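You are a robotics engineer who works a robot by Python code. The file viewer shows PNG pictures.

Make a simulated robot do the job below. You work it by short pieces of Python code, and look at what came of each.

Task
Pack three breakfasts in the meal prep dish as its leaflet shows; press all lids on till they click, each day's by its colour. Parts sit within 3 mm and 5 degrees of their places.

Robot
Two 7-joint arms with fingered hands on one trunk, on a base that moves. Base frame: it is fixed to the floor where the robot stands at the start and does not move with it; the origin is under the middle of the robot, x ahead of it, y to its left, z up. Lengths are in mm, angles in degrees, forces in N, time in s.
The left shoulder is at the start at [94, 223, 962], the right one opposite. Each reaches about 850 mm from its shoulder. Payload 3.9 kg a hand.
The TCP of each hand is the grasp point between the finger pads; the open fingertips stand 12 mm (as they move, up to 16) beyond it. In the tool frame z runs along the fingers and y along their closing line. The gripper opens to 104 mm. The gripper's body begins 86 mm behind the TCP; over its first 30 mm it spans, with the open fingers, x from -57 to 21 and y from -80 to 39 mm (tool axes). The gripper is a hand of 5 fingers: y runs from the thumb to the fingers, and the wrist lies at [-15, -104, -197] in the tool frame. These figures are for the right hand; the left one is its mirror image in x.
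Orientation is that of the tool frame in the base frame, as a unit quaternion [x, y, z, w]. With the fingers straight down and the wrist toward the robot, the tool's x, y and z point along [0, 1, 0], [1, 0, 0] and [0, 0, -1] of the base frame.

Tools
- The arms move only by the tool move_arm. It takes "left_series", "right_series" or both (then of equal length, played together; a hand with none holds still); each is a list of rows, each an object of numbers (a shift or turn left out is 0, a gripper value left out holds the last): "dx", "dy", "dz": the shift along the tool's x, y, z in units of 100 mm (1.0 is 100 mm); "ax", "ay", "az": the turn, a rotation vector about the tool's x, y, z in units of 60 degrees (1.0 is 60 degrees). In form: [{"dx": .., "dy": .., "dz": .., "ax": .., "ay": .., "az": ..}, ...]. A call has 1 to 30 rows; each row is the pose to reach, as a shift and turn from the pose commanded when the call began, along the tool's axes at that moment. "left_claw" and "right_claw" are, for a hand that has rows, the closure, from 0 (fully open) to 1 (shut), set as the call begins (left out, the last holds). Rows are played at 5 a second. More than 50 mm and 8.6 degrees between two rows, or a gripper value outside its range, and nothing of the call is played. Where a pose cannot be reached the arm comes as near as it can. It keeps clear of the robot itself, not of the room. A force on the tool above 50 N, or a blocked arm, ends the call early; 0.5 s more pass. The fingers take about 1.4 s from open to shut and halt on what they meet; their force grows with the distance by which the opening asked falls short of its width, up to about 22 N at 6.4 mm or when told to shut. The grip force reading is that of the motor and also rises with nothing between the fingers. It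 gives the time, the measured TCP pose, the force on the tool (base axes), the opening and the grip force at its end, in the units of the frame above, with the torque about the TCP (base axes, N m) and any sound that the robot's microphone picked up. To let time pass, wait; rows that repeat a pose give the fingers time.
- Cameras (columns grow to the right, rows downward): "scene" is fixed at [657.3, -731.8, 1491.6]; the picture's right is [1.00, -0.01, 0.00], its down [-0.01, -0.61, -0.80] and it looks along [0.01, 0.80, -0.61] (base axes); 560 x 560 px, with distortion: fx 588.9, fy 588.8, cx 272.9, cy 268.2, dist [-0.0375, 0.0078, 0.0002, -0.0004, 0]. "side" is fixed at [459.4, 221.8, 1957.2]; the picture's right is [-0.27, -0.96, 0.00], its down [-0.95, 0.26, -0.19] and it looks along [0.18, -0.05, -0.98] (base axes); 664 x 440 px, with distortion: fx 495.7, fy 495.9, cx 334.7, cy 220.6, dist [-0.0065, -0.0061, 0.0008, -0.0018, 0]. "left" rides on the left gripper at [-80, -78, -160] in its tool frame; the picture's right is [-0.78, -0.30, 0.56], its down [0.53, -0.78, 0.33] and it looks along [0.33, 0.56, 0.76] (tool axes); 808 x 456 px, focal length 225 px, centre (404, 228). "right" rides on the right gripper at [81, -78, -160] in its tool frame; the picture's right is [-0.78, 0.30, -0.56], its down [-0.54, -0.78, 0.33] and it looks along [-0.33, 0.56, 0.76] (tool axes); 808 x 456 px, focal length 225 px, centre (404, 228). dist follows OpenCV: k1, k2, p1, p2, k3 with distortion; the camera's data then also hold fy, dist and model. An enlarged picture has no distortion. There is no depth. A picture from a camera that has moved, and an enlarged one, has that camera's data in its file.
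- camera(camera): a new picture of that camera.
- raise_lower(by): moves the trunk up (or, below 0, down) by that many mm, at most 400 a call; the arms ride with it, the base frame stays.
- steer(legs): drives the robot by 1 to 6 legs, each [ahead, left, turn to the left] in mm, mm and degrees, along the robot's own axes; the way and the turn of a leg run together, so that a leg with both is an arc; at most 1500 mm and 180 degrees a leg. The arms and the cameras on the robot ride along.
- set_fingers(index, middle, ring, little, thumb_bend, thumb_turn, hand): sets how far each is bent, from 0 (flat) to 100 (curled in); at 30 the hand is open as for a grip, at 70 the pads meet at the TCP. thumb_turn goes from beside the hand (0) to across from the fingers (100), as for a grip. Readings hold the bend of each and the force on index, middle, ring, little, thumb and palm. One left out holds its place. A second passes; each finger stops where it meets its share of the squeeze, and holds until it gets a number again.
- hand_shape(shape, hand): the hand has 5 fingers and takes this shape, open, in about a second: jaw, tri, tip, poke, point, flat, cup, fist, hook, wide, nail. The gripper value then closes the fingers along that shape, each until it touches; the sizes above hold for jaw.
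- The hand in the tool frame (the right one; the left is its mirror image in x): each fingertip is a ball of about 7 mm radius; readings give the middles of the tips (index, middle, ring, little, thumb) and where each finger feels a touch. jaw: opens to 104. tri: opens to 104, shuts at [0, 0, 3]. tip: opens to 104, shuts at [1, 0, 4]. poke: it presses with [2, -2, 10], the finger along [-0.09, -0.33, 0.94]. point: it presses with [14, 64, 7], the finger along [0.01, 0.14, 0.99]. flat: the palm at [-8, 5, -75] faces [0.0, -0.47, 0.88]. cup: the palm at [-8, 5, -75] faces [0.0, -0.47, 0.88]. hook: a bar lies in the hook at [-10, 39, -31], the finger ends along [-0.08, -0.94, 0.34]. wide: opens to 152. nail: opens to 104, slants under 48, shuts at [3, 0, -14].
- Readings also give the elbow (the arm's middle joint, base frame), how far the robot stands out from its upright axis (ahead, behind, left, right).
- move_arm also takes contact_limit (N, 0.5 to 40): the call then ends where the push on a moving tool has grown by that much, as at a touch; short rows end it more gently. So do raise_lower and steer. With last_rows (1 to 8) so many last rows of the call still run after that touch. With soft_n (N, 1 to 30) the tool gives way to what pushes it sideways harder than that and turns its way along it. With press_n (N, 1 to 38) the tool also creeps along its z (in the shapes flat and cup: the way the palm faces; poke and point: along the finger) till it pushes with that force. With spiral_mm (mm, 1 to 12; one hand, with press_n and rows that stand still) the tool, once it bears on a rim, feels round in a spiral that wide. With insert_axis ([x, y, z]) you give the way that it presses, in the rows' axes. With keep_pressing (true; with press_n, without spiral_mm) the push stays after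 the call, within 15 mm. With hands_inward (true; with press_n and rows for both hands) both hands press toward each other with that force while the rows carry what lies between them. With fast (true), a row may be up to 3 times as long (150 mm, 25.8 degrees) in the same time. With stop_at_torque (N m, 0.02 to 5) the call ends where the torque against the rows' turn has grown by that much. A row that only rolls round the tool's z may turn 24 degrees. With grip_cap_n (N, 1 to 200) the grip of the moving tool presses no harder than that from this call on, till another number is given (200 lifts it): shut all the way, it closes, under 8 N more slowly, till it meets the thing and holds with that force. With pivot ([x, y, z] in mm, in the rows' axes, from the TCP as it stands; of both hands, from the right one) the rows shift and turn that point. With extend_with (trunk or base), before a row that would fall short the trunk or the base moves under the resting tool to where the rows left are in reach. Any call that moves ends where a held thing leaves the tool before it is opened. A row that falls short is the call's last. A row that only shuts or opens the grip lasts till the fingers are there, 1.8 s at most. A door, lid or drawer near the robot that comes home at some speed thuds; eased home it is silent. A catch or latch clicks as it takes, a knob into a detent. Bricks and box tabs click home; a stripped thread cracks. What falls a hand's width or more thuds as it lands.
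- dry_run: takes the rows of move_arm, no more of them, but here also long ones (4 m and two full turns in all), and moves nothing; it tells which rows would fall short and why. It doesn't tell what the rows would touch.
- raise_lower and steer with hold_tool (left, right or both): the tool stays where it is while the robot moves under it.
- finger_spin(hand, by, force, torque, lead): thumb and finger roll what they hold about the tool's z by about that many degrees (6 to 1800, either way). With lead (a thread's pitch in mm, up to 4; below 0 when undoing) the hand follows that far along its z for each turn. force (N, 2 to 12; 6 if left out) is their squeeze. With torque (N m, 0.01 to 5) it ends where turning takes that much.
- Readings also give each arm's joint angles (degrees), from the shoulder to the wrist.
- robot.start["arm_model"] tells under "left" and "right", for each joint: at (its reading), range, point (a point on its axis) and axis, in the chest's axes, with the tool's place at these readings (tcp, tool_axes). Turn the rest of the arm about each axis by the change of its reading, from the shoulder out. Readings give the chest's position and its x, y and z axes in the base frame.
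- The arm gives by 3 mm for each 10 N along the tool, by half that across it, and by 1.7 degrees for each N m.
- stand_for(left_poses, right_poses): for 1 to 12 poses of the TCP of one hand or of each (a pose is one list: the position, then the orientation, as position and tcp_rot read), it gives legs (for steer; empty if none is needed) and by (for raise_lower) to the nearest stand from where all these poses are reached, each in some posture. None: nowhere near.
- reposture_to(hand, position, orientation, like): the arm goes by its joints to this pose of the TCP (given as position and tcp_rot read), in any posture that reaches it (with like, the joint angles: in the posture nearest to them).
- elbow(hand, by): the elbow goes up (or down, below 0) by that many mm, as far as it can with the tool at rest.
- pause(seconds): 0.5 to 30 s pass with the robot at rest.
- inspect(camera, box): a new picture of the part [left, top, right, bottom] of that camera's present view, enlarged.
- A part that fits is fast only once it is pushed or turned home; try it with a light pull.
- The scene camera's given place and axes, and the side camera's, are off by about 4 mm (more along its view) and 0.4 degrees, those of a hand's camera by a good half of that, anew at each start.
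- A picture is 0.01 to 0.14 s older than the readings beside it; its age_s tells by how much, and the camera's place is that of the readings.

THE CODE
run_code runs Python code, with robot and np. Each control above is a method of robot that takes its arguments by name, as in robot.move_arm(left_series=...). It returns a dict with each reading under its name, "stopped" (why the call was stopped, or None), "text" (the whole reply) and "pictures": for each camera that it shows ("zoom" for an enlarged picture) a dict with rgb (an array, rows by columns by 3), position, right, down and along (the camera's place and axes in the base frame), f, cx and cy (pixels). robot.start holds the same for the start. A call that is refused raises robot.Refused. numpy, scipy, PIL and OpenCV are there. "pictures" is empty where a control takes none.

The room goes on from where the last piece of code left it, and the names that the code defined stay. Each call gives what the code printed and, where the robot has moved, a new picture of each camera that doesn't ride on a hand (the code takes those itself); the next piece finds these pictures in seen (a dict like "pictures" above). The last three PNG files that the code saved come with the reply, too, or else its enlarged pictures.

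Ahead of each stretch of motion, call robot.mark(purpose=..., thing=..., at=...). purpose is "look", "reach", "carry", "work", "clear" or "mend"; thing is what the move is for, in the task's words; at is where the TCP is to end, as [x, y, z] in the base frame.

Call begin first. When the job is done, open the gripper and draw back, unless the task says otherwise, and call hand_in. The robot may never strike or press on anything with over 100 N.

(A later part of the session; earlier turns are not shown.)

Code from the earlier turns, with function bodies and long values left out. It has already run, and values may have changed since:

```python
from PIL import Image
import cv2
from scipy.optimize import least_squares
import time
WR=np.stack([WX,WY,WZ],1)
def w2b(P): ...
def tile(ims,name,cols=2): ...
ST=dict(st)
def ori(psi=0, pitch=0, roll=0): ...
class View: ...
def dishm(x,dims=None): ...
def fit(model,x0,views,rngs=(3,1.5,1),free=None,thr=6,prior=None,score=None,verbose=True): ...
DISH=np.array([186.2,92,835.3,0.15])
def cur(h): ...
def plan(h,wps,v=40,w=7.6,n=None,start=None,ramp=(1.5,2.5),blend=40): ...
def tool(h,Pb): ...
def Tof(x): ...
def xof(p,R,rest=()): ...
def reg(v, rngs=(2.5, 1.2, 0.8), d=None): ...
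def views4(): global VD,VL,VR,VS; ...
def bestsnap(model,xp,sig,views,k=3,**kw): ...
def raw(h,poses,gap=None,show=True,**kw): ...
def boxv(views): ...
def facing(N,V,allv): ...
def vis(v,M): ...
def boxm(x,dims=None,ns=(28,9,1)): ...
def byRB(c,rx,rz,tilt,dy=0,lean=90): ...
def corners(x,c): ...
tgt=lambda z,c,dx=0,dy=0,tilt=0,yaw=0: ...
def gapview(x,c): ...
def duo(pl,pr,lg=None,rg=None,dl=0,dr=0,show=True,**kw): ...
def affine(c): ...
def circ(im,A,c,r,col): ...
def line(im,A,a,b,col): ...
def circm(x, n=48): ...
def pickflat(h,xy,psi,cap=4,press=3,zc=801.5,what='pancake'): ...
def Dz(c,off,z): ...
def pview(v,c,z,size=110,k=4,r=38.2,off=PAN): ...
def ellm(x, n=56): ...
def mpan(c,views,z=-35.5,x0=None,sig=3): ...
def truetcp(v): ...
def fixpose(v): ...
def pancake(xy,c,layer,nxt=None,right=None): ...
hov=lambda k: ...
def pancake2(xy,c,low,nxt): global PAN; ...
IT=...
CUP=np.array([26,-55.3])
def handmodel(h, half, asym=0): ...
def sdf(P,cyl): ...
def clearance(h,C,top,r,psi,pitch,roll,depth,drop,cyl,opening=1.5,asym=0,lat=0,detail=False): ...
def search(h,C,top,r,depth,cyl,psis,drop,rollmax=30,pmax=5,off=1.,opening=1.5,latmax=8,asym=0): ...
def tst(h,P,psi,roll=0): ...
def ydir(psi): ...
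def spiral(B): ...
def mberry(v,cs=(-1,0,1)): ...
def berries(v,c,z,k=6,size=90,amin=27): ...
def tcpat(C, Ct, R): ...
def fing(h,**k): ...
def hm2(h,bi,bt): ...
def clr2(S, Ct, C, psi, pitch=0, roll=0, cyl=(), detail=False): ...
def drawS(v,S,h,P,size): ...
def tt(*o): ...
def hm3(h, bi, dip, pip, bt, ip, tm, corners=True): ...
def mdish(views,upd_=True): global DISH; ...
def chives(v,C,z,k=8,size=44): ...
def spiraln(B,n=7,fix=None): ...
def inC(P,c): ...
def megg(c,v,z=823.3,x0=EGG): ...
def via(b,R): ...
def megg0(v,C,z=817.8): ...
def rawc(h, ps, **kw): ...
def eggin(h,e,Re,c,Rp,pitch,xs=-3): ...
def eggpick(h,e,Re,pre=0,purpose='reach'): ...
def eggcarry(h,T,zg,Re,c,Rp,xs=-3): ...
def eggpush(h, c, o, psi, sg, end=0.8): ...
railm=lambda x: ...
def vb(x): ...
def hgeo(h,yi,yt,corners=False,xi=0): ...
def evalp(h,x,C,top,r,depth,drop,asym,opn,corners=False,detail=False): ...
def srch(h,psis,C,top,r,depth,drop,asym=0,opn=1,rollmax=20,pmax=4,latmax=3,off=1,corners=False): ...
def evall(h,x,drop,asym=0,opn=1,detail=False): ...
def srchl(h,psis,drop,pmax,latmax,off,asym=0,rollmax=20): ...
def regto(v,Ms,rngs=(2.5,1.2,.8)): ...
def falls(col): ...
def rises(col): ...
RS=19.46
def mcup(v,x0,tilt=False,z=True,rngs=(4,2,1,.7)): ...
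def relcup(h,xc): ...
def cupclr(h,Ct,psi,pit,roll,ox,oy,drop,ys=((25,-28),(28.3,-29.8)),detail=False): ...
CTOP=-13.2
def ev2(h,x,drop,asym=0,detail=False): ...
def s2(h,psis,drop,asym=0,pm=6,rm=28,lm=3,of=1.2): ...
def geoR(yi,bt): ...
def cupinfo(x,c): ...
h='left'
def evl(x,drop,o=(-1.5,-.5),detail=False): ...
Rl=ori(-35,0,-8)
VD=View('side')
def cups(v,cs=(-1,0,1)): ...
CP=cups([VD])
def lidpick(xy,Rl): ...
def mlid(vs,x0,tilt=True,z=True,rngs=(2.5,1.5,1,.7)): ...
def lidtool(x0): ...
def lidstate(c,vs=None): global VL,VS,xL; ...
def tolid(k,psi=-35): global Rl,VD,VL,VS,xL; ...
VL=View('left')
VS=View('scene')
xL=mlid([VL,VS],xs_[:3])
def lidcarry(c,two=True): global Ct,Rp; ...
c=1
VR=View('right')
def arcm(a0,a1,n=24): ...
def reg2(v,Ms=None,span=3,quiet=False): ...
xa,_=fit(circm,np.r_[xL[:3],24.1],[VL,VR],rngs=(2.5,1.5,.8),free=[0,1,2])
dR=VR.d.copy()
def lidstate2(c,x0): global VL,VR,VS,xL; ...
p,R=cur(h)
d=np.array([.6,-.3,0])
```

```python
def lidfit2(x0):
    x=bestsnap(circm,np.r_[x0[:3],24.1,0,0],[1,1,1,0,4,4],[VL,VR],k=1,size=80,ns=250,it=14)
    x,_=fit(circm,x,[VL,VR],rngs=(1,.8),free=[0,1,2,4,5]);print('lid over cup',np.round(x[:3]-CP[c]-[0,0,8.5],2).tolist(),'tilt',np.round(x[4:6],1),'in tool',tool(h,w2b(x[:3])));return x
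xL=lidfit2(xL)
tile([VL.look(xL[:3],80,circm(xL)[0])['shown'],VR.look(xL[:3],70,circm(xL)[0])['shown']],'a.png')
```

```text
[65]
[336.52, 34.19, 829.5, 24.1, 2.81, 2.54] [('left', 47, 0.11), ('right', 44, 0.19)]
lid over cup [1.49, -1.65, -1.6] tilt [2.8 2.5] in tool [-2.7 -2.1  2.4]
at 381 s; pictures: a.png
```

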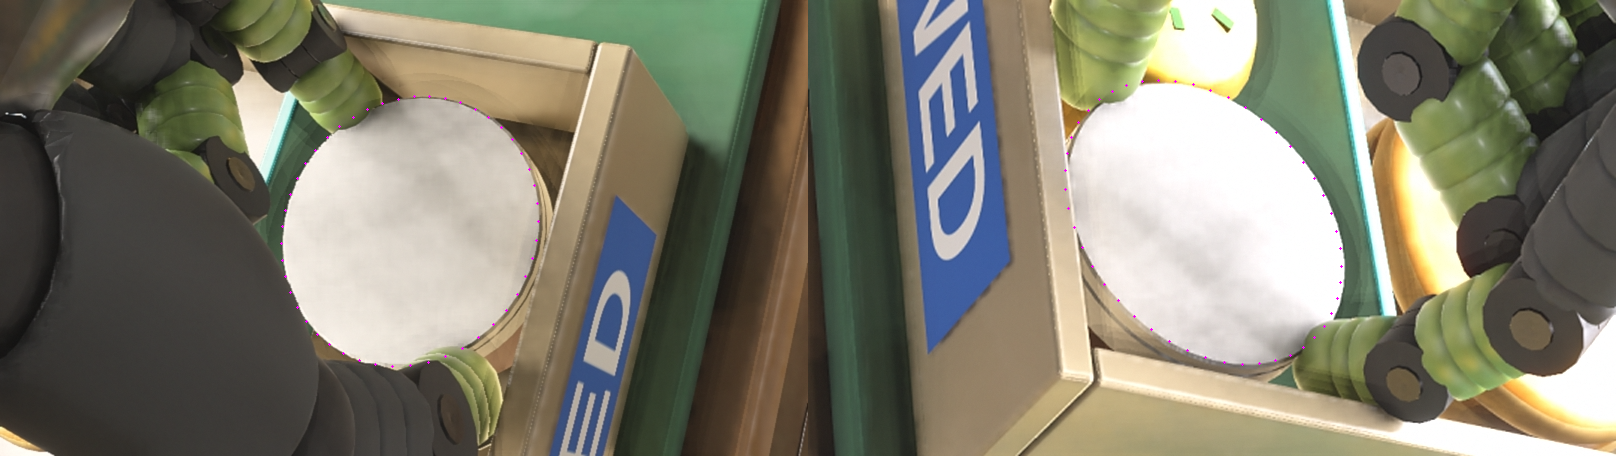

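```python
p,R=cur(h);d=np.array([-.9,1.0,0])
r=raw(h,[(p+d*s-[0,0,z],R) for s,z in((.5,0),(1,0),(1,.6),(1,1),(1,1))],contact_limit=2)
e=lidstate2(c,CP[c]+[0,0,6]);xL=lidfit2(xL)
tile([VL.look(xL[:3],80,circm(xL)[0])['shown'],VR.look(xL[:3],70,circm(xL)[0])['shown']],'a.png')
```

```text
t 382.4 stopped: None {}
  left [335.9  40.2 830.4] [-50.1   0.   -7.2] F [-0.1  0.3 -0.2] gap 42.9 grip 2.2 ff [2.4, 0.0, 0.0, 0.1, 2.4, 0.1] q [ 72   8 -92 101  45 -59  52]
  >> ['left_touch: [[0.0, 20.5, 3.9], -, -, -, [0.9, -26.6, 3.9]]']
reg right [ 0.3 -1.5 -0.3] [0.06, 0.12, 0.08] 150 0.18
reg left [-0.3 -0.  -0.4] [-0.03, 0.04, 0.03] 54 0.11
[334.96, 36.19, 828.22, 24.1] [('left', 46, 0.17), ('right', 45, 0.33)]
lid over cup [-0.07, 0.34, -2.87]
[67]
[334.94, 36.1, 828.34, 24.1, -0.33, -0.82] [('left', 47, 0.1), ('right', 45, 0.31)]
lid over cup [-0.1, 0.26, -2.76] tilt [-0.3 -0.8] in tool [-2.3 -2.2  2.4]
at 382 s; pictures: scene, side, a.png
```

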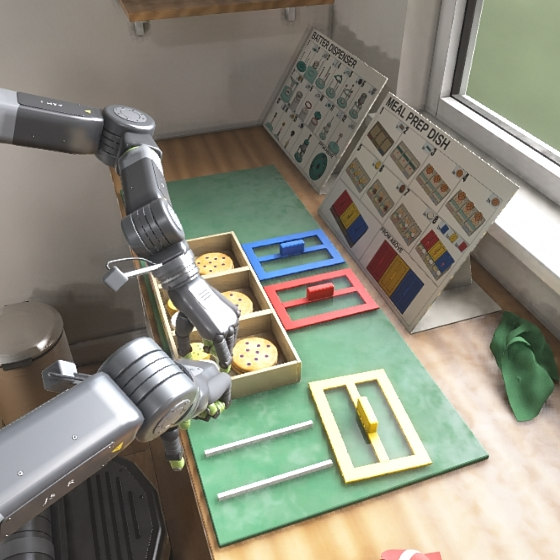

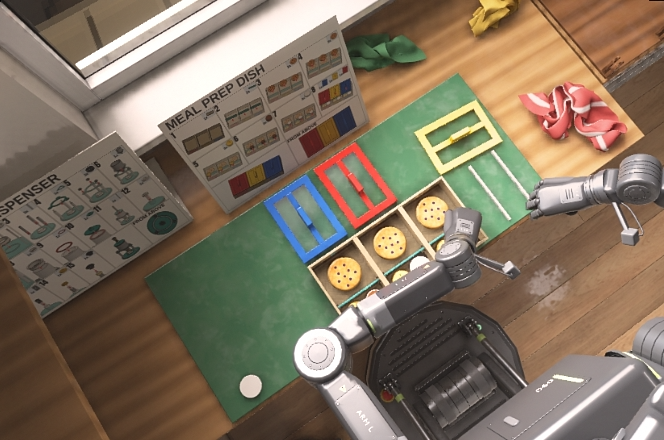

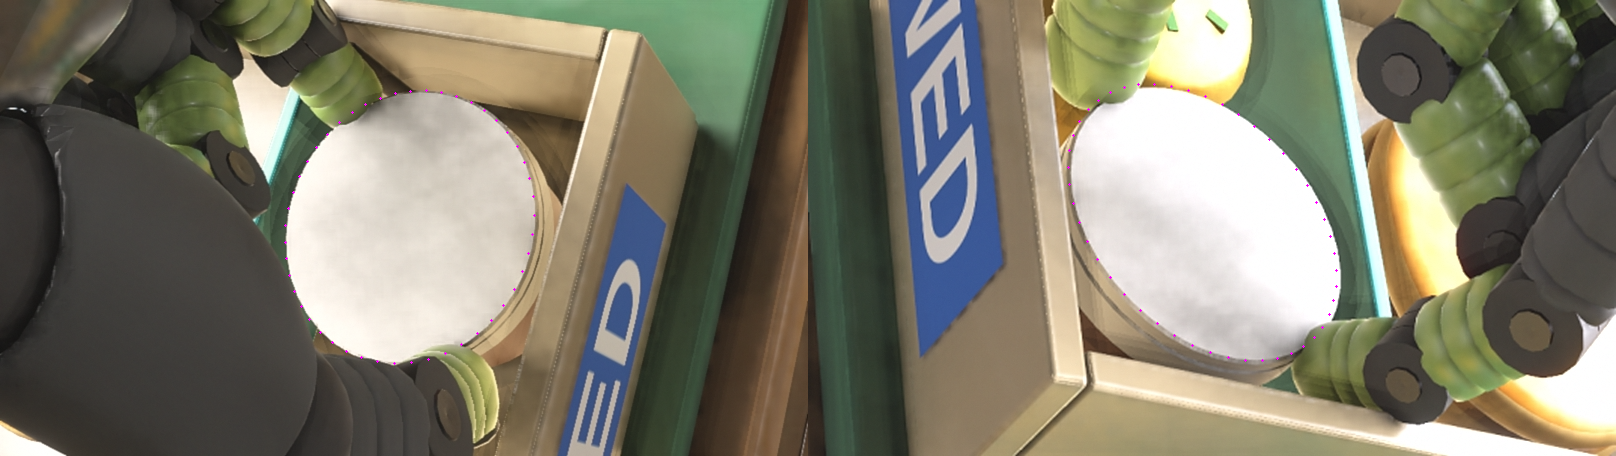

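```python
def lidpress(c,meas):
    global xL
    p,R=cur(h)
    robot.mark(purpose='work',thing='press the white lid on its cup',at=list(w2b(CP[c]+[0,0,13])))
    r=rawc(h,[(p+[0,0,z],R) for z in(0,0,2,7,14)],gap=49.5,show=False);assert not r['stopped']
    Rq_=ori(-50,0,-4);q=tcpat(CP[c]+[0,0,4.1+11.5],[0,-2,3.5],Rq_)
    r=raw(h,plan(h,[(q,Rq_)],n=4),gap=0,grip_cap_n=12,show=False)
    x=meas();e=x[:3]-CP[c];print('lid rests at',e,'tilt',x[4:6]);assert e[2]<5.2 and np.hypot(*x[4:6])<3.5
    p,R=cur(h);q=tcpat(x[:3],[0,-3,3.5],R);q[2]=p[2]-2
    r=raw(h,[(q,R)]*8,press_n=15);print('heard',r.get('heard'))
    x=meas();print('lid pressed at',x[:3]-CP[c],'off place',inC(x[:3],c)[:2]-CUP);xL=x
def m2():
    lidstate2(c,CP[c]+[0,0,3.6]);x,_=fit(circm,np.r_[xL[:3],24.1,0,0],[VL,VR],rngs=(1.5,1,.8),free=[0,1,2,4,5]);return x
lidpress(c,m2)
tile([VL.look(xL[:3],100,circm(xL)[0])['shown'],VR.look(xL[:3],90,circm(xL)[0])['shown']],'a.png')
```

```text
reg right [ 0.4 -1.6 -0.3] [0.08, 0.14, 0.08] 152 0.17
reg left [ 0.7 -0.2  0.6] [-0.02, -0.02, -0.03] 54 0.11
[334.65, 36.01, 826.45, 24.1] [('left', 44, 0.1), ('right', 44, 0.22)]
lid over cup [-0.38, 0.16, -4.65]
[334.67, 35.98, 826.45, 24.1, -0.99, -0.03] [('left', 44, 0.12), ('right', 42, 0.19)]
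lid rests at [-0.4  0.1  3.9] tilt [-1. -0.]
t 388.7 stopped: None {'heard': 'snap'}
  left [337.7  37.5 837.4] [-49.7   0.   -4. ] F [-2.2 -4.4 14.8] gap 0.3 grip 11.7 ff [0.1, 0.1, 0.0, 0.0, 26.4, 0.0] q [ 73   6 -92 102  43 -63  54]
  >> ['left_mean force: [-3.16, 2.24, 14.28]', 'left_touch: [-, -, -, -, [-2.1, -6.5, 8.2]]', 'heard: snap']
heard snap
reg right [ 0.6 -1.4 -0.7] [-0.02, 0.1, 0.03] 144 0.17
reg left [0.6 0.  0.4] [-0.03, -0.01, -0.03] 56 0.1
[335.41, 36.35, 825.11, 24.1] [('left', 42, 0.11), ('right', 43, 0.19)]
lid over cup [0.37, 0.5, -5.99]
[335.44, 36.34, 825.11, 24.1, -0.38, 0.11] [('left', 42, 0.11), ('right', 45, 0.13)]
lid pressed at [0.4 0.5 2.5] off place [-0.8  0.6]
at 389 s; pictures: scene, side, a.png
```

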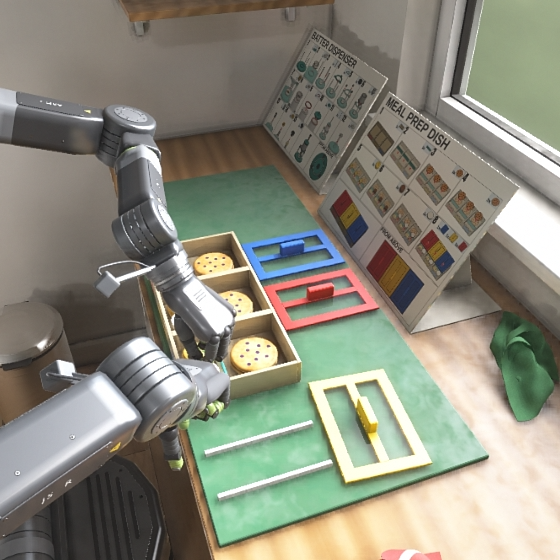

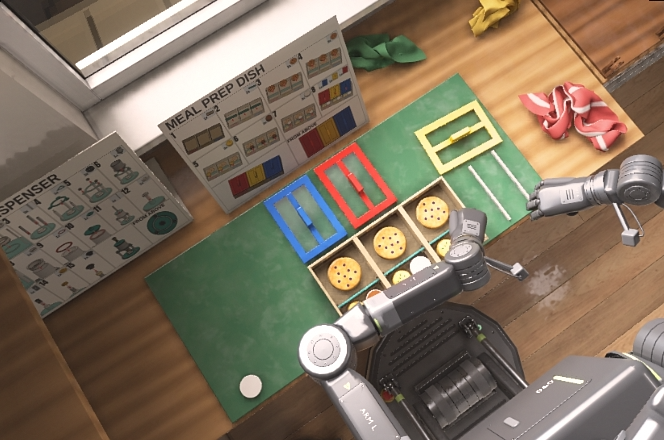

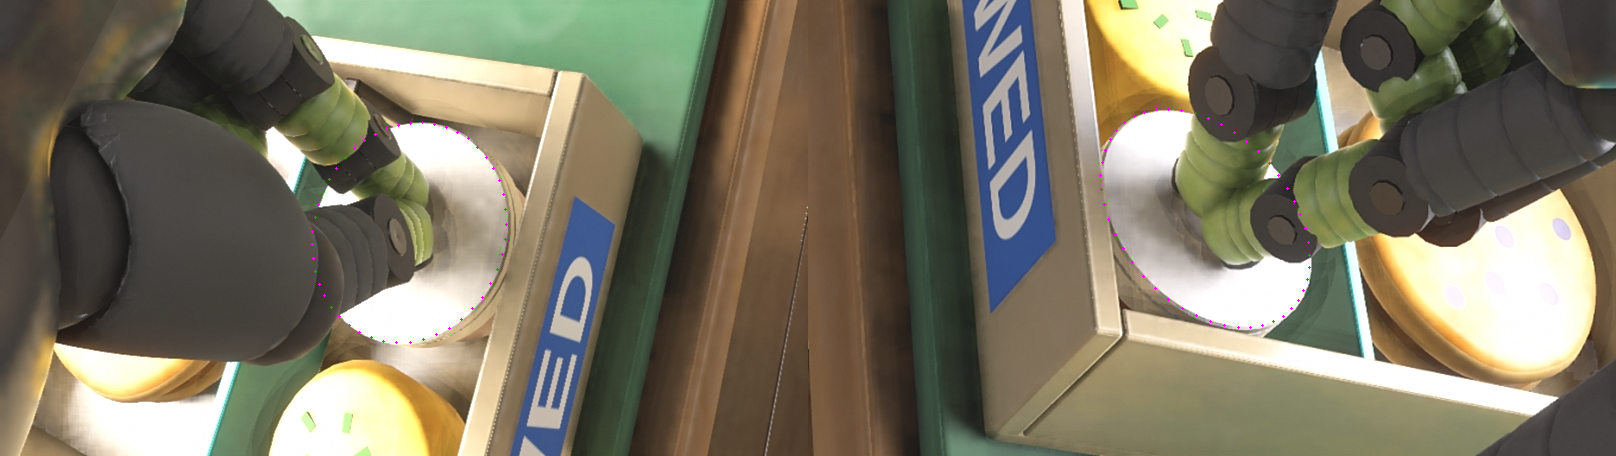

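```python
tolid('l3',psi=-50)
CP.update(cups([VD],(-1,)))
for cc in(0,1): x=mlid([VD],Dz(cc,CUP+[-1,.7],CTOP+2.6),tilt=False,z=False);print('lid',cc,inC(x[:3],cc)[:2]-CUP)
r=lidpick(xL,Rl)
time.sleep(.2);VL=View('left');VS=View('scene')
xs_=mlid([VS],IT['l3'][:3],tilt=False,z=False);regto(VL,[circm(xs_[:4])],rngs=(3,1.5,.8));xL=mlid([VL,VS],xs_[:3]);relcup(h,xL)
tile([VL.look(xL[:3],100,circm(xL)[0])['shown'],VS.look(xL[:3],100,circm(xL)[0])['shown']],'a.png')
```

```text
left [(104, 29), (110, 34), (115, 29), (120, 24), (123, 21), (126, 18), (128, 16), (128, 16), (128, 16), (126, 18), (124, 20), (121, 23), (116, 28), (111, 33), (105, 39), (99, 40), (95, 37), (93, 36)] [ 65  87 -87  93 128 -48 -65] elbow [-373.4 -274.7 1138. ]
t 394.7 stopped: None {}
  left [-258.3   41.3  815.4] [-50.1   0.   -6.7] F [-0.3 -0.4  0.1] gap 60.3 grip 0.1 ff [0.0, 0.0, 0.1, 0.1, 0.1, 0.1] q [ 66  87 -87  94 127 -48 -64]
[184.04, 91.03, 835.8, 0.04] [('side', 208, 0.1), ('scene', 200, 0.1)]
dish moved by [0.09, 0.06, 0.0, 0.02]
reg left [-0.4 -0.8 -1.1] [0.03, 0.03, -0.03] 56 0.11
[-256.62, 34.6, 798.74, 24.2] [('left', 48, 0.09)]
[-1.5  4.  14.1]
cup -1 [-1.5, -0.63]
[208.86, 36.66, 825.2, 24.1, 0.0, 0.0] [('side', 45, 0.1)]
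lid 0 [-1.2  0.9]
[335.88, 37.65, 825.2, 24.1, 0.0, 0.0] [('side', 46, 0.09)]
lid 1 [-0.5  1.8]
  >> ['left_mean force: [0.05, 0.21, 0.89]', 'left_touch: [[0.6, 41.4, 10.6], -, -, -, [5.9, -40.4, 10.3]]']
on the mat at [ 1.1 -0.8  1.4] [0.05, 0.21, 0.89]
t 398.4 stopped: None {}
  left [-256.    37.1  802. ] [-50.1  -0.2  -7. ] F [0.6 0.9 1.9] gap 43.1 grip 3.0 ff [3.7, 0.1, 0.0, 0.0, 2.5, 0.0] q [ 64  86 -88  93 128 -46 -65]
  >> ['left_mean force: [0.49, -0.15, 2.44]', 'left_touch: [[-0.6, 25.5, 7.0], -, -, -, [1.2, -24.5, 3.7]]']
[[0.0, 29.0, 4.3], [8.2, -2.5, -51.4], [24.9, -7.2, -57.3], [36.1, -7.8, -63.3], [-0.1, -29.9, 2.0]]
[-255.84, 35.41, 798.74, 24.1, 0.0, 0.0] [('scene', 46, 0.19)]
reg left [-0.7 -0.5 -0.5] [0.01, 0.03, 0.01] 47 0.09
[-255.81, 35.4, 798.76, 24.1, 0.2, 0.43] [('left', 47, 0.1), ('scene', 45, 0.09)]
cup in tool [-2.6  0.3  2.5] ball depths [ 2.2 -0.4] mid offset [-2.2  1.3]
at 398 s; pictures: scene, side, a.png
```

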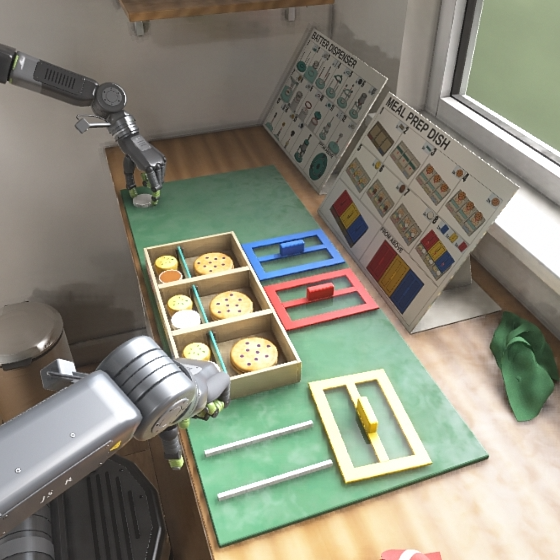

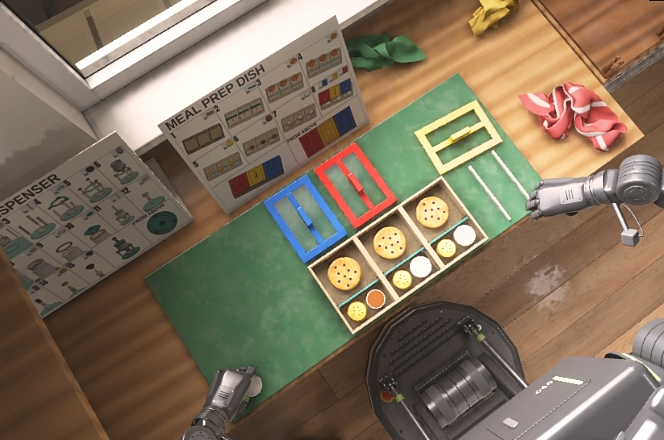

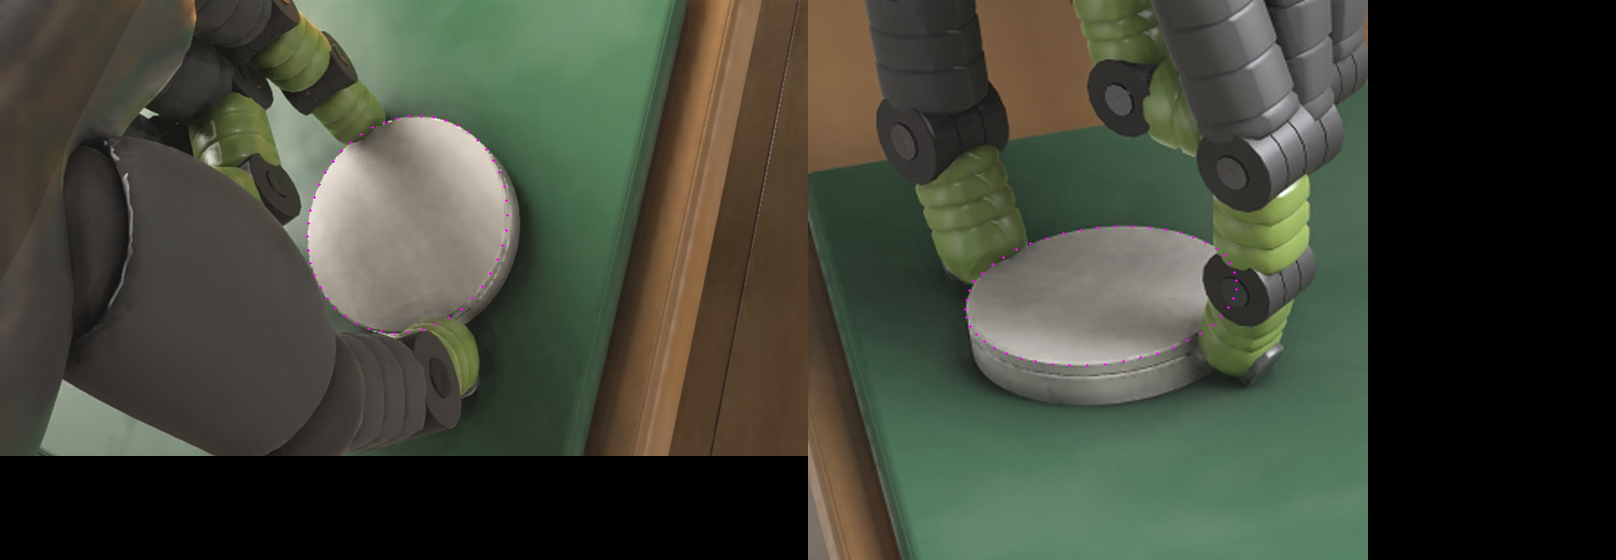

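```python
c=-1;e=lidcarry(c)
Ct=tool(h,w2b(xL[:3]));p,R=cur(h);d=np.array([-e[0]*.6+.5,-e[1]*.6,-e[2]+1.5]);print(d)
assert np.hypot(e[0],e[1])<3.5 and np.hypot(*xL[4:6])<3
r=raw(h,plan(h,[(p+[d[0],d[1],-4],R,1),(p+d,R)],v=4,ramp=(1,1.5)),contact_limit=2.5)
e=lidstate(c)
tile([VL.look(xL[:3],120,circm(xL)[0])['shown'],VS.look(xL[:3],110,circm(xL)[0])['shown']],'a.png')
```

```text
left [(94, 37), (98, 40), (104, 40), (109, 35), (114, 30), (118, 26), (121, 23), (124, 20), (126, 18), (126, 17), (127, 17), (125, 18), (125, 19)] [ 67  53 -83 125  60 -51  27] elbow [-302.4 -115.8 1062.6]
t 402.5 stopped: None {}
  left [ 81.1  37.7 847.1] [-49.6   0.2  -6.9] F [-0.6 -0.5  0.3] gap 44.2 grip 2.0 ff [2.5, 0.0, 0.0, 0.1, 2.4, 0.0] q [ 70  54 -86 126  59 -49  29]
  >> ['left_touch: [[-0.5, 23.2, 3.6], -, -, -, [1.0, -24.1, 4.2]]']
reg left [-0.3 -1.2  0.7] [0.03, 0.08, -0.08] 168 0.13
[82.92, 36.93, 843.79, 24.1, 1.7, -1.75] [('left', 46, 0.16), ('scene', 45, 0.15)]
lid over cup [0.63, 1.9, 12.69]
cup in tool [-1.9  0.   3. ] ball depths [ 1.4 -0.2] mid offset [-2.1  0.7]
[  0.1  -1.1 -11.2]
t 403.9 stopped: None {}
  left [ 81.9  36.  836.5] [-49.6   0.3  -7. ] F [ 0.5 -0.3  0.8] gap 44.2 grip 2.7 ff [2.5, 0.0, 0.0, 0.0, 2.3, 0.0] q [ 68  54 -86 125  58 -48  29]
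  >> ['left_touch: [[-0.3, 22.8, 3.8], -, -, -, [1.6, -24.1, 3.5]]']
reg left [-0.5 -0.8  0.1] [0.05, 0.04, -0.02] 167 0.11
[83.42, 35.51, 833.51, 24.1, 0.65, -0.89] [('left', 47, 0.1), ('scene', 43, 0.1)]
lid over cup [1.14, 0.48, 2.42]
at 404 s; pictures: scene, side, a.png
```

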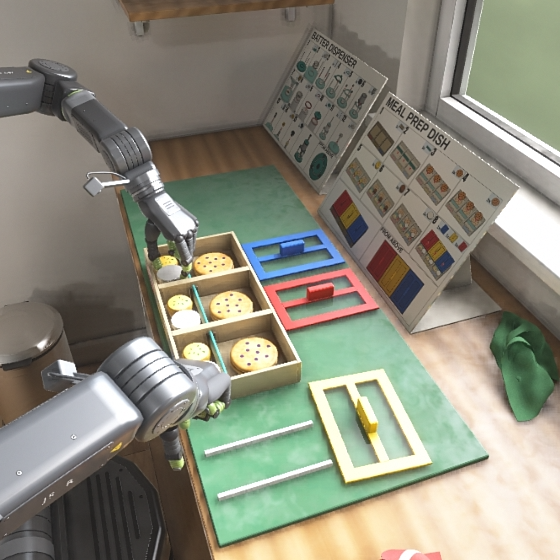

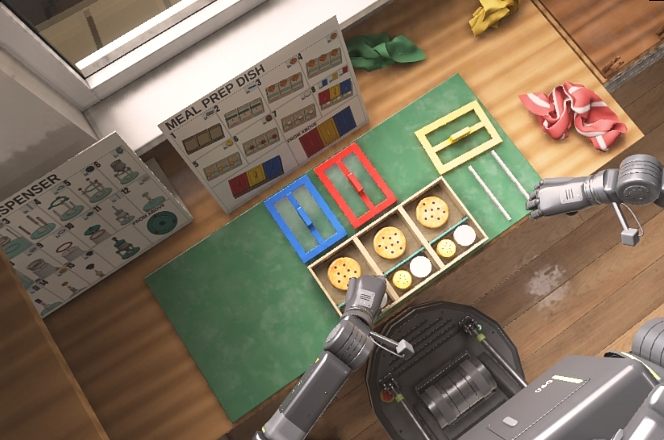

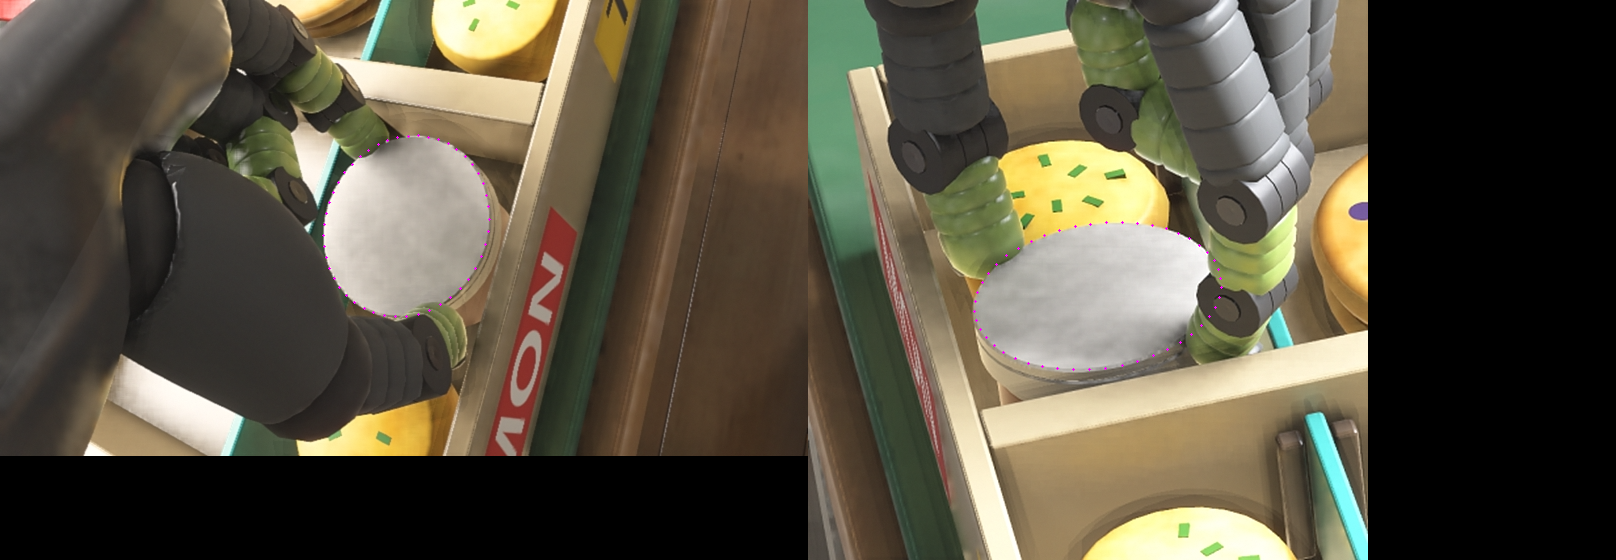

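```python
p,R=cur(h);d=np.array([-.7,-.3,0])
r=raw(h,[(p+d-[0,0,z],R) for z in(.8,2,3.2,4.4,5.2,5.2)],contact_limit=2)
e=lidstate(c);print(xL[4:6])
tile([VL.look(xL[:3],120,circm(xL)[0])['shown'],VS.look(xL[:3],110,circm(xL)[0])['shown']],'a.png')
```

```text
t 405.4 stopped: None {}
  left [ 82.   37.2 831.6] [-49.6   0.3  -7. ] F [-0.9 -0.4  0. ] gap 44.2 grip 2.0 ff [2.4, 0.0, 0.0, 0.1, 2.5, 0.1] q [ 68  54 -86 125  57 -48  29]
  >> ['left_touch: [[0.4, 22.8, 4.7], -, -, -, [1.3, -24.2, 3.6]]']
reg left [-0.7 -0.9 -0.9] [0.03, 0.07, -0.02] 173 0.17
[82.62, 35.36, 828.9, 24.1, 0.76, -1.11] [('left', 47, 0.09), ('scene', 44, 0.08)]
lid over cup [0.33, 0.33, -2.2]
[ 0.8 -1.1]
at 405 s; pictures: scene, side, a.png
```

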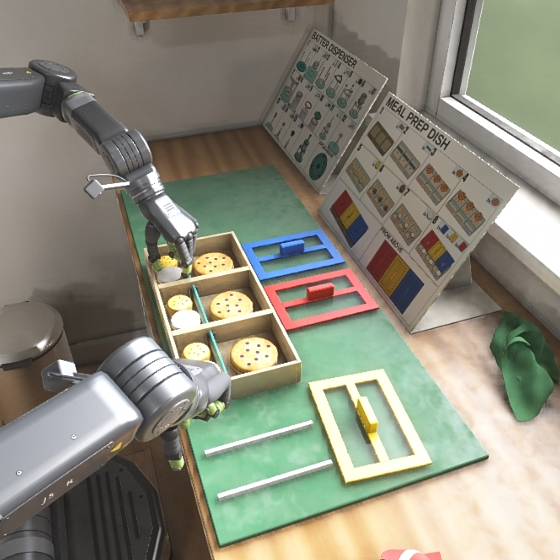

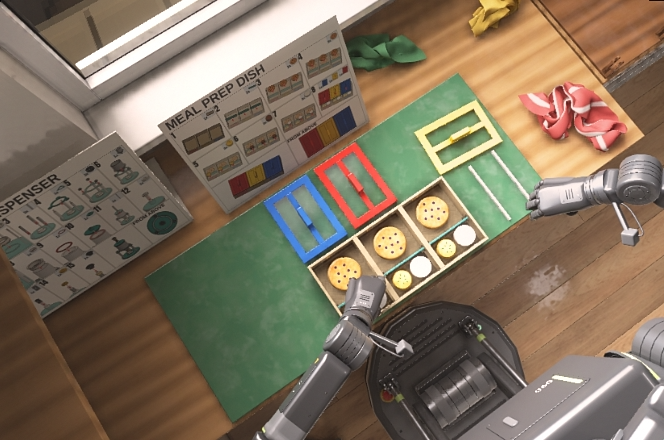

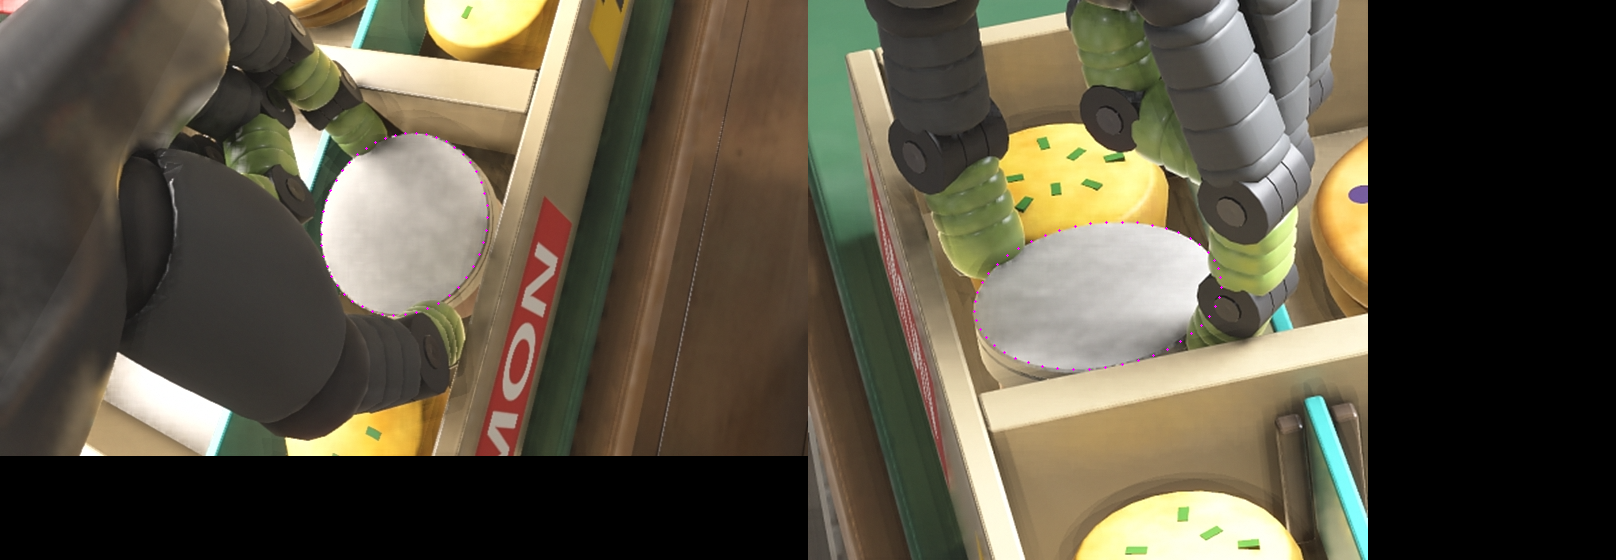

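```python
def m1():
    global VL,VS
    time.sleep(.35);VL=View('left');VS=View('scene');fixpose(VL);return mlid([VL,VS],CP[c]+[0,0,3.6])
lidpress(c,m1)
tile([VL.look(xL[:3],100,circm(xL)[0])['shown'],VS.look(xL[:3],90,circm(xL)[0])['shown']],'a.png')
```

```text
reg left [ 1.  -0.6 -0.7] [-0.01, 0.01, -0.13] 172 0.15
[82.57, 35.34, 826.76, 24.1, -1.18, -0.35] [('left', 42, 0.09), ('scene', 41, 0.13)]
lid rests at [0.3 0.3 4.2] tilt [-1.2 -0.4]
t 411.2 stopped: None {'heard': 'snap'}
  left [ 87.5  36.6 837. ] [-50.1   0.   -4.2] F [-2.4 -0.9 16.1] gap 0.0 grip 12.0 ff [0.0, 0.1, 0.1, 0.1, 16.6, 0.1] q [ 68  52 -86 126  54 -51  31]
  >> ['left_mean force: [-3.2, 1.68, 15.41]', 'left_touch: [-, -, -, -, [-1.0, -10.7, 12.7]]', 'heard: snap']
heard snap
reg left [-0.6  0.4 -0.7] [0.08, 0.1, -0.01] 167 0.11
[84.3, 36.88, 825.33, 24.1, -0.61, -0.63] [('left', 41, 0.09), ('scene', 42, 0.12)]
lid pressed at [2.  1.8 2.7] off place [0.5 1.2]
at 414 s; pictures: scene, side, a.png
```

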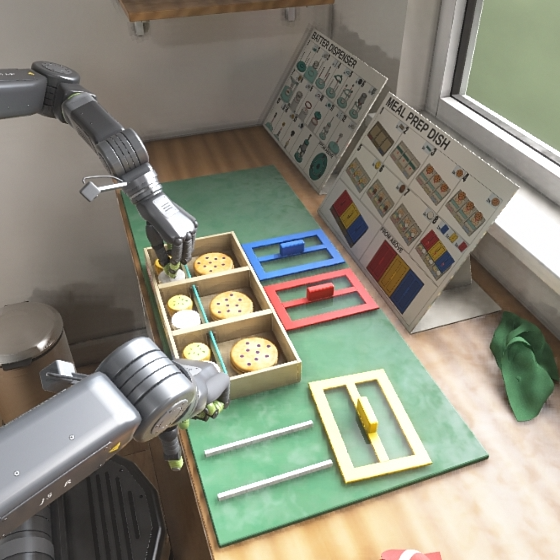

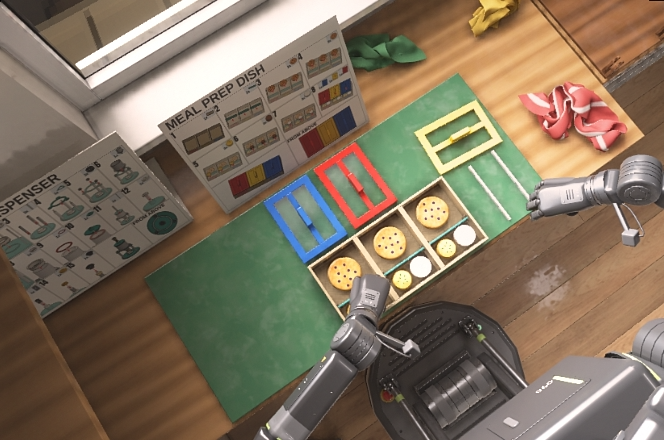

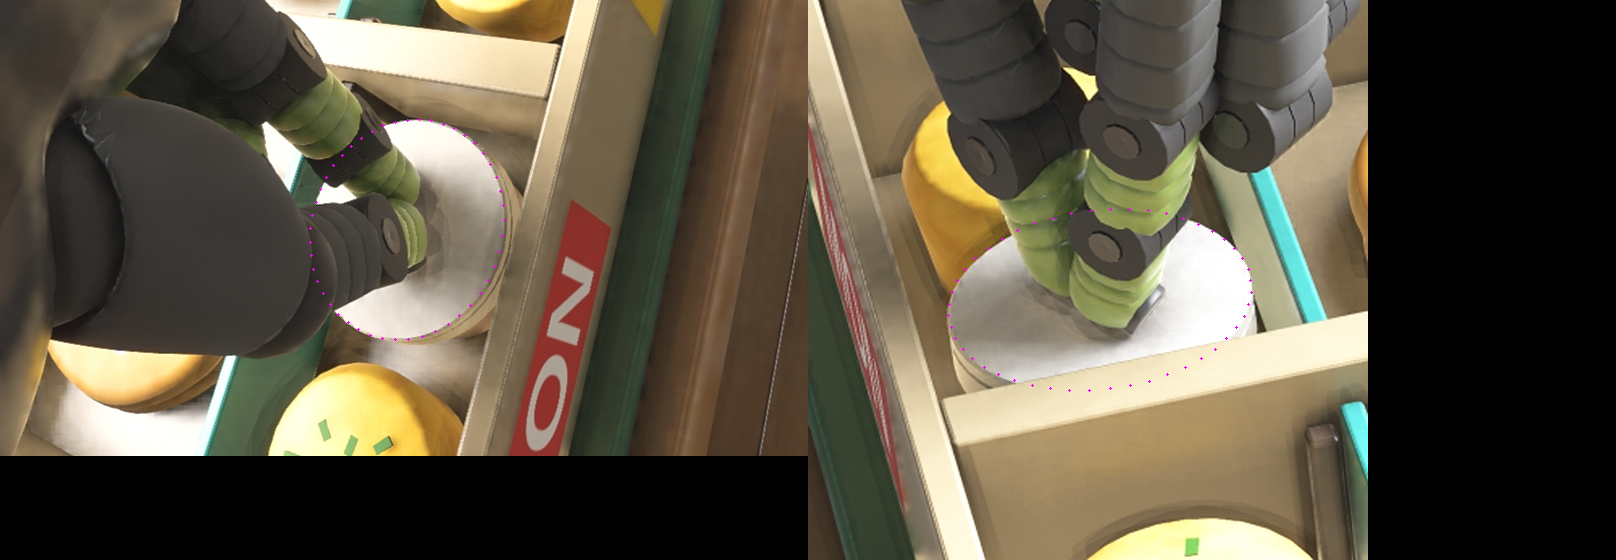

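```python
p,R=cur(h)
robot.mark(purpose='clear',thing='white lid, now on the MON cup',at=list(w2b(p+[0,30,50])))
r=raw(h,[(p+np.array(d),R) for d in([-.9,-1.3,1.5],[-1,-1.5,6],[-1,-1,15],[0,8,32],[4,22,48],[6,30,54])])
time.sleep(.3);views4();mdish([VD,VS])
for cc in(-1,0,1):
    vs=[VS] if cc<0 else [VD];x=mlid(vs,Dz(cc,CUP+[0,1],CTOP+2.65),tilt=False,z=False);print('lid',cc,inC(x[:3],cc)[:2]-CUP)
Image.fromarray(VD.ortho(-30,620,-20,400,798.5,k=2.5)).save('a.png')
```

```text
t 415.2 stopped: None {}
  left [ 92.8  67.6 884.3] [-50.1  -0.1  -4.2] F [0.1 0.8 0.4] gap 0.0 grip 12.2 ff [0.1, 0.1, 0.1, 0.0, 0.0, 0.1] q [ 74  50 -82 123  64 -56  27]
[184.16, 91.16, 835.8, 0.05] [('side', 191, 0.1), ('scene', 197, 0.19)]
dish moved by [0.12, 0.12, 0.0, 0.01]
[83.57, 37.19, 825.25, 24.1, 0.0, 0.0] [('scene', 37, 0.1)]
lid -1 [-0.3  1.4]
[208.95, 36.8, 825.25, 24.1, 0.0, 0.0] [('side', 46, 0.1)]
lid 0 [-1.3  0.9]
[335.98, 37.79, 825.25, 24.1, 0.0, 0.0] [('side', 46, 0.08)]
lid 1 [-0.5  1.8]
at 420 s; pictures: scene, side, a.png
```

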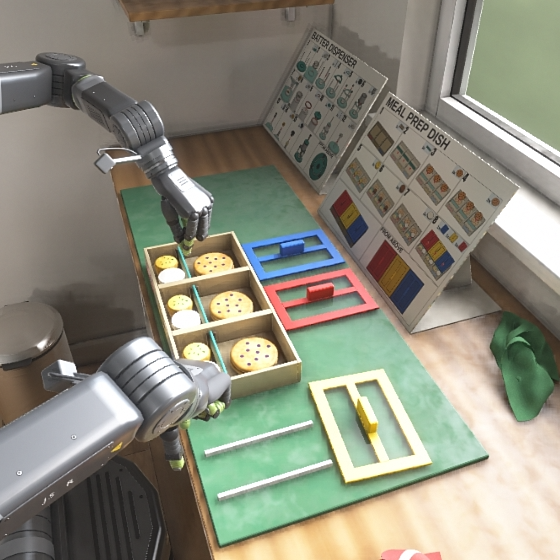

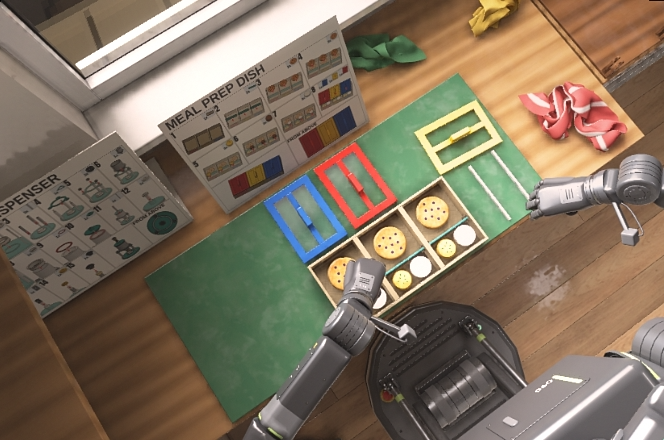

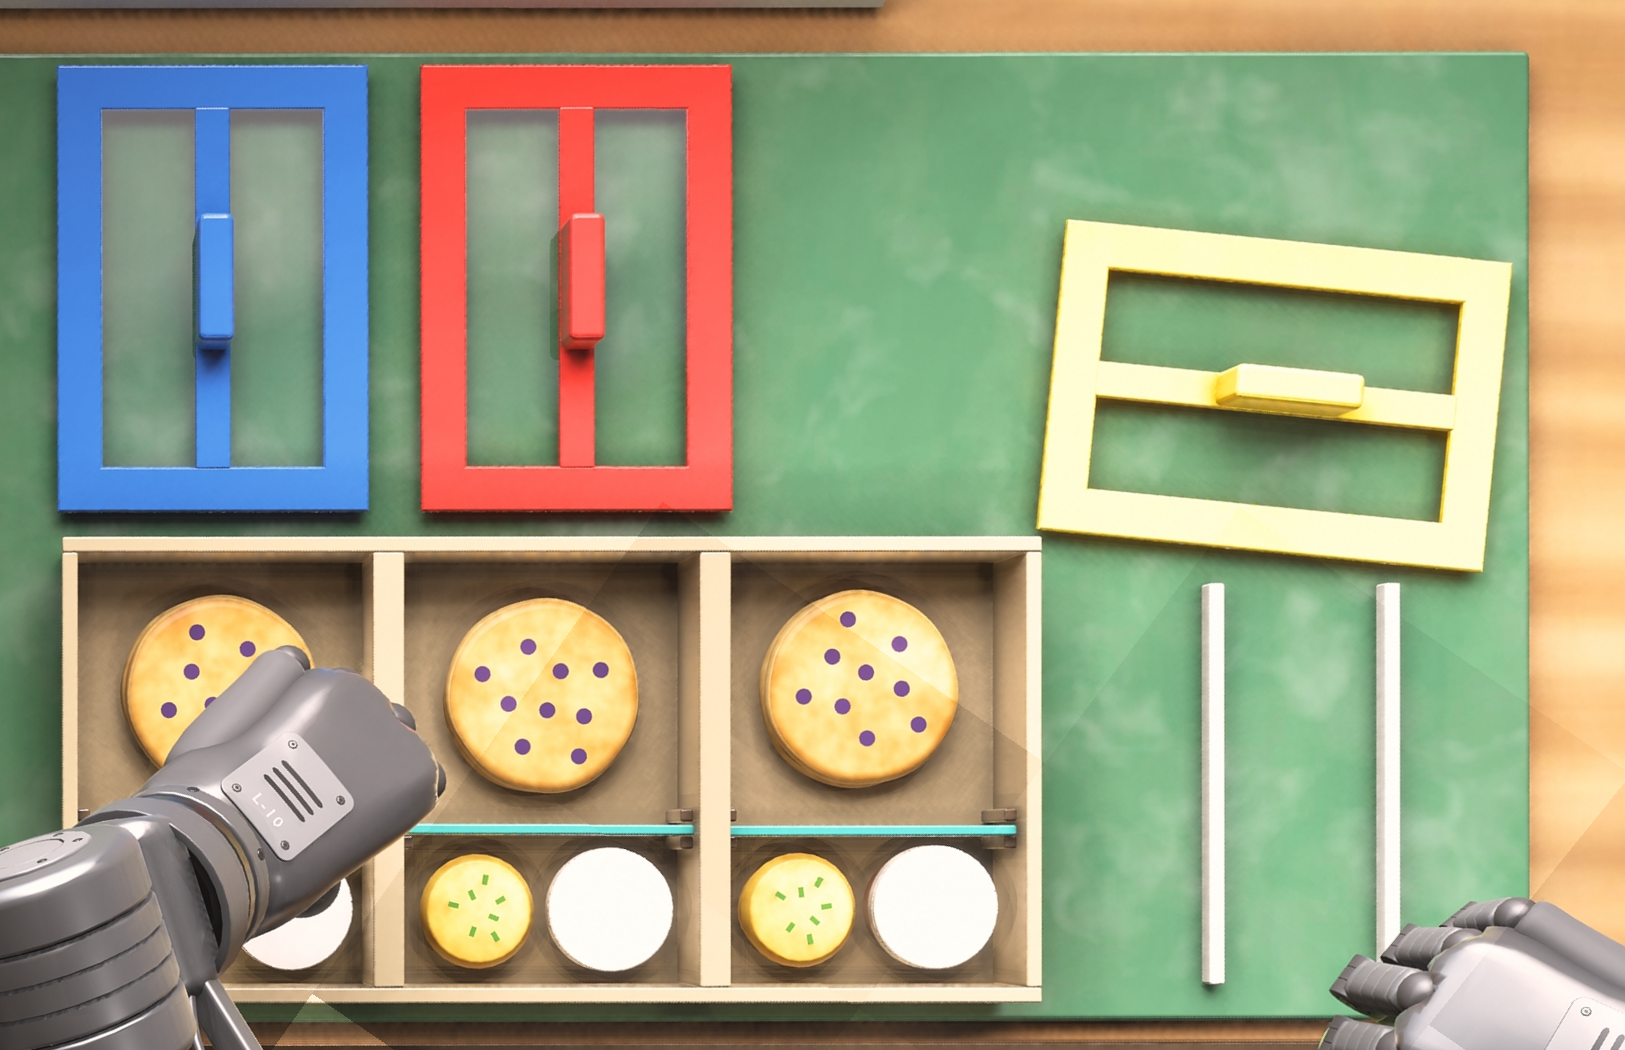

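```python
import inspect as _i
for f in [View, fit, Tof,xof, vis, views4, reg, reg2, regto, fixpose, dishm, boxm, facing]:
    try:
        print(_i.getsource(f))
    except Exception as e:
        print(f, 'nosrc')
VS=View('scene');VD=View('side')
tile([cv2.resize(VS.look([270,200,810],650)['shown'],None,fx=1,fy=1),cv2.resize(VD.look([270,200,810],650)['shown'],None,fx=1,fy=1)],'a.png')
```

```text
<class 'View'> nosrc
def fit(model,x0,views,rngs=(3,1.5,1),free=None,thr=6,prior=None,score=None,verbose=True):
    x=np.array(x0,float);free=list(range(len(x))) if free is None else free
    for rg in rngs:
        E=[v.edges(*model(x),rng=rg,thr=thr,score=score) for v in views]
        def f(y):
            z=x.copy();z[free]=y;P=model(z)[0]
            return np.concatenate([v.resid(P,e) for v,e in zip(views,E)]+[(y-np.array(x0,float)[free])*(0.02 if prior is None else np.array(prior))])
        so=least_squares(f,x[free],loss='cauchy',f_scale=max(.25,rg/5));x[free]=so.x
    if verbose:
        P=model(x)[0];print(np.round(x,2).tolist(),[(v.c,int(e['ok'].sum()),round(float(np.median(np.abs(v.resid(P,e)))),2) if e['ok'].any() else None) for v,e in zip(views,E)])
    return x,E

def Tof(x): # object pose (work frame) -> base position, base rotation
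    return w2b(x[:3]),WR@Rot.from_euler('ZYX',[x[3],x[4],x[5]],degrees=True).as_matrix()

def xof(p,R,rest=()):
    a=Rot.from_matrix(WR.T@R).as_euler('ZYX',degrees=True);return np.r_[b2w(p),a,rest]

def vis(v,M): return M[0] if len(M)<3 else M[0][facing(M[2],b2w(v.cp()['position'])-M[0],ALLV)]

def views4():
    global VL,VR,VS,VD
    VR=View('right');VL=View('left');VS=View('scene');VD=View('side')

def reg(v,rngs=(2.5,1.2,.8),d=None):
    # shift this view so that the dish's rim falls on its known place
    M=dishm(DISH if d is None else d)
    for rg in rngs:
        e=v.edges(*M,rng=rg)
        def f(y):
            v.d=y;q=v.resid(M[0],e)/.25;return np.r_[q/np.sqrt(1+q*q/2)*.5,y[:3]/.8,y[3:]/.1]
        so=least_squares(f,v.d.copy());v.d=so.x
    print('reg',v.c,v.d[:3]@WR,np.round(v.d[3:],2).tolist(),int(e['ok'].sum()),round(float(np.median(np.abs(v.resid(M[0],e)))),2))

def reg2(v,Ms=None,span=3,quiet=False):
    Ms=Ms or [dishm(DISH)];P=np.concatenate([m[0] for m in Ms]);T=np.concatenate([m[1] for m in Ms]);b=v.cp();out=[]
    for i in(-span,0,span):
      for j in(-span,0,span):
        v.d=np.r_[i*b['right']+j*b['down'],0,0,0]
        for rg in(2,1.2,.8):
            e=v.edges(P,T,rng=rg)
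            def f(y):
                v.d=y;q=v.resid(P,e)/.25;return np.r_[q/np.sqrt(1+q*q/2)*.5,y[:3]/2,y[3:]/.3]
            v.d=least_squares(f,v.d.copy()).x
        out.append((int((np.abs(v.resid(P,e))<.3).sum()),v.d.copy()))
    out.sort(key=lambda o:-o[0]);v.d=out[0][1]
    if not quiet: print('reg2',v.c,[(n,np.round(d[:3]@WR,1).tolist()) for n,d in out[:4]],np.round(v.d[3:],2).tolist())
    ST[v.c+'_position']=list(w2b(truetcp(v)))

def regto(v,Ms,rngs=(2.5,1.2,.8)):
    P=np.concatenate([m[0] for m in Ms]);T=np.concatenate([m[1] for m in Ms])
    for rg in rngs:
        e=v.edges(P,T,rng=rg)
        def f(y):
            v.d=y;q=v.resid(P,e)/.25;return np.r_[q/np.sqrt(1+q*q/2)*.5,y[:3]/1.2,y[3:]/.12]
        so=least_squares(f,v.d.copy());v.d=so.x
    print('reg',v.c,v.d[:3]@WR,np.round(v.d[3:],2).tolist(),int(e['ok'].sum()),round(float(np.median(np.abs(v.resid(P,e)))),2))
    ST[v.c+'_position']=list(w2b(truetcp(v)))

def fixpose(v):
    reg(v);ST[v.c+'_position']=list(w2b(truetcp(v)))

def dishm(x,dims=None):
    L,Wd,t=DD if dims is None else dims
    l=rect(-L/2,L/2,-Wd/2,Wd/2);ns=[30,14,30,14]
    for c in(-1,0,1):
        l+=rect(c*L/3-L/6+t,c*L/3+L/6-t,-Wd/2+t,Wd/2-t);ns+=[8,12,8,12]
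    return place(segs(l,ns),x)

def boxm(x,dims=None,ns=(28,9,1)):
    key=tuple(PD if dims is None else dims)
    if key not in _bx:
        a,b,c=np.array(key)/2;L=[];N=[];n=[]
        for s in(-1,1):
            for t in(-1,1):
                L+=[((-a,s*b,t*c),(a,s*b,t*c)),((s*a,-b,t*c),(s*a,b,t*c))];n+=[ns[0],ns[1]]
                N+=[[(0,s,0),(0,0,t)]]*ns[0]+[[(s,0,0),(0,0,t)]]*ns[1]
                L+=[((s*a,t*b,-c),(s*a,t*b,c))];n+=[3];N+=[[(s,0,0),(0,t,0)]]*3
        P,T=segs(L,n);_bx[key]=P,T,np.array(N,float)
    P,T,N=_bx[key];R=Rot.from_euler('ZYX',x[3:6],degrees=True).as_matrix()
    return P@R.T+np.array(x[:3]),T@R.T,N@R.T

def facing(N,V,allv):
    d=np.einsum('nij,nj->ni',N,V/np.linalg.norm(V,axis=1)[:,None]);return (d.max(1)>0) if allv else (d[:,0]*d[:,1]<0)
at 420 s; pictures: a.png
```

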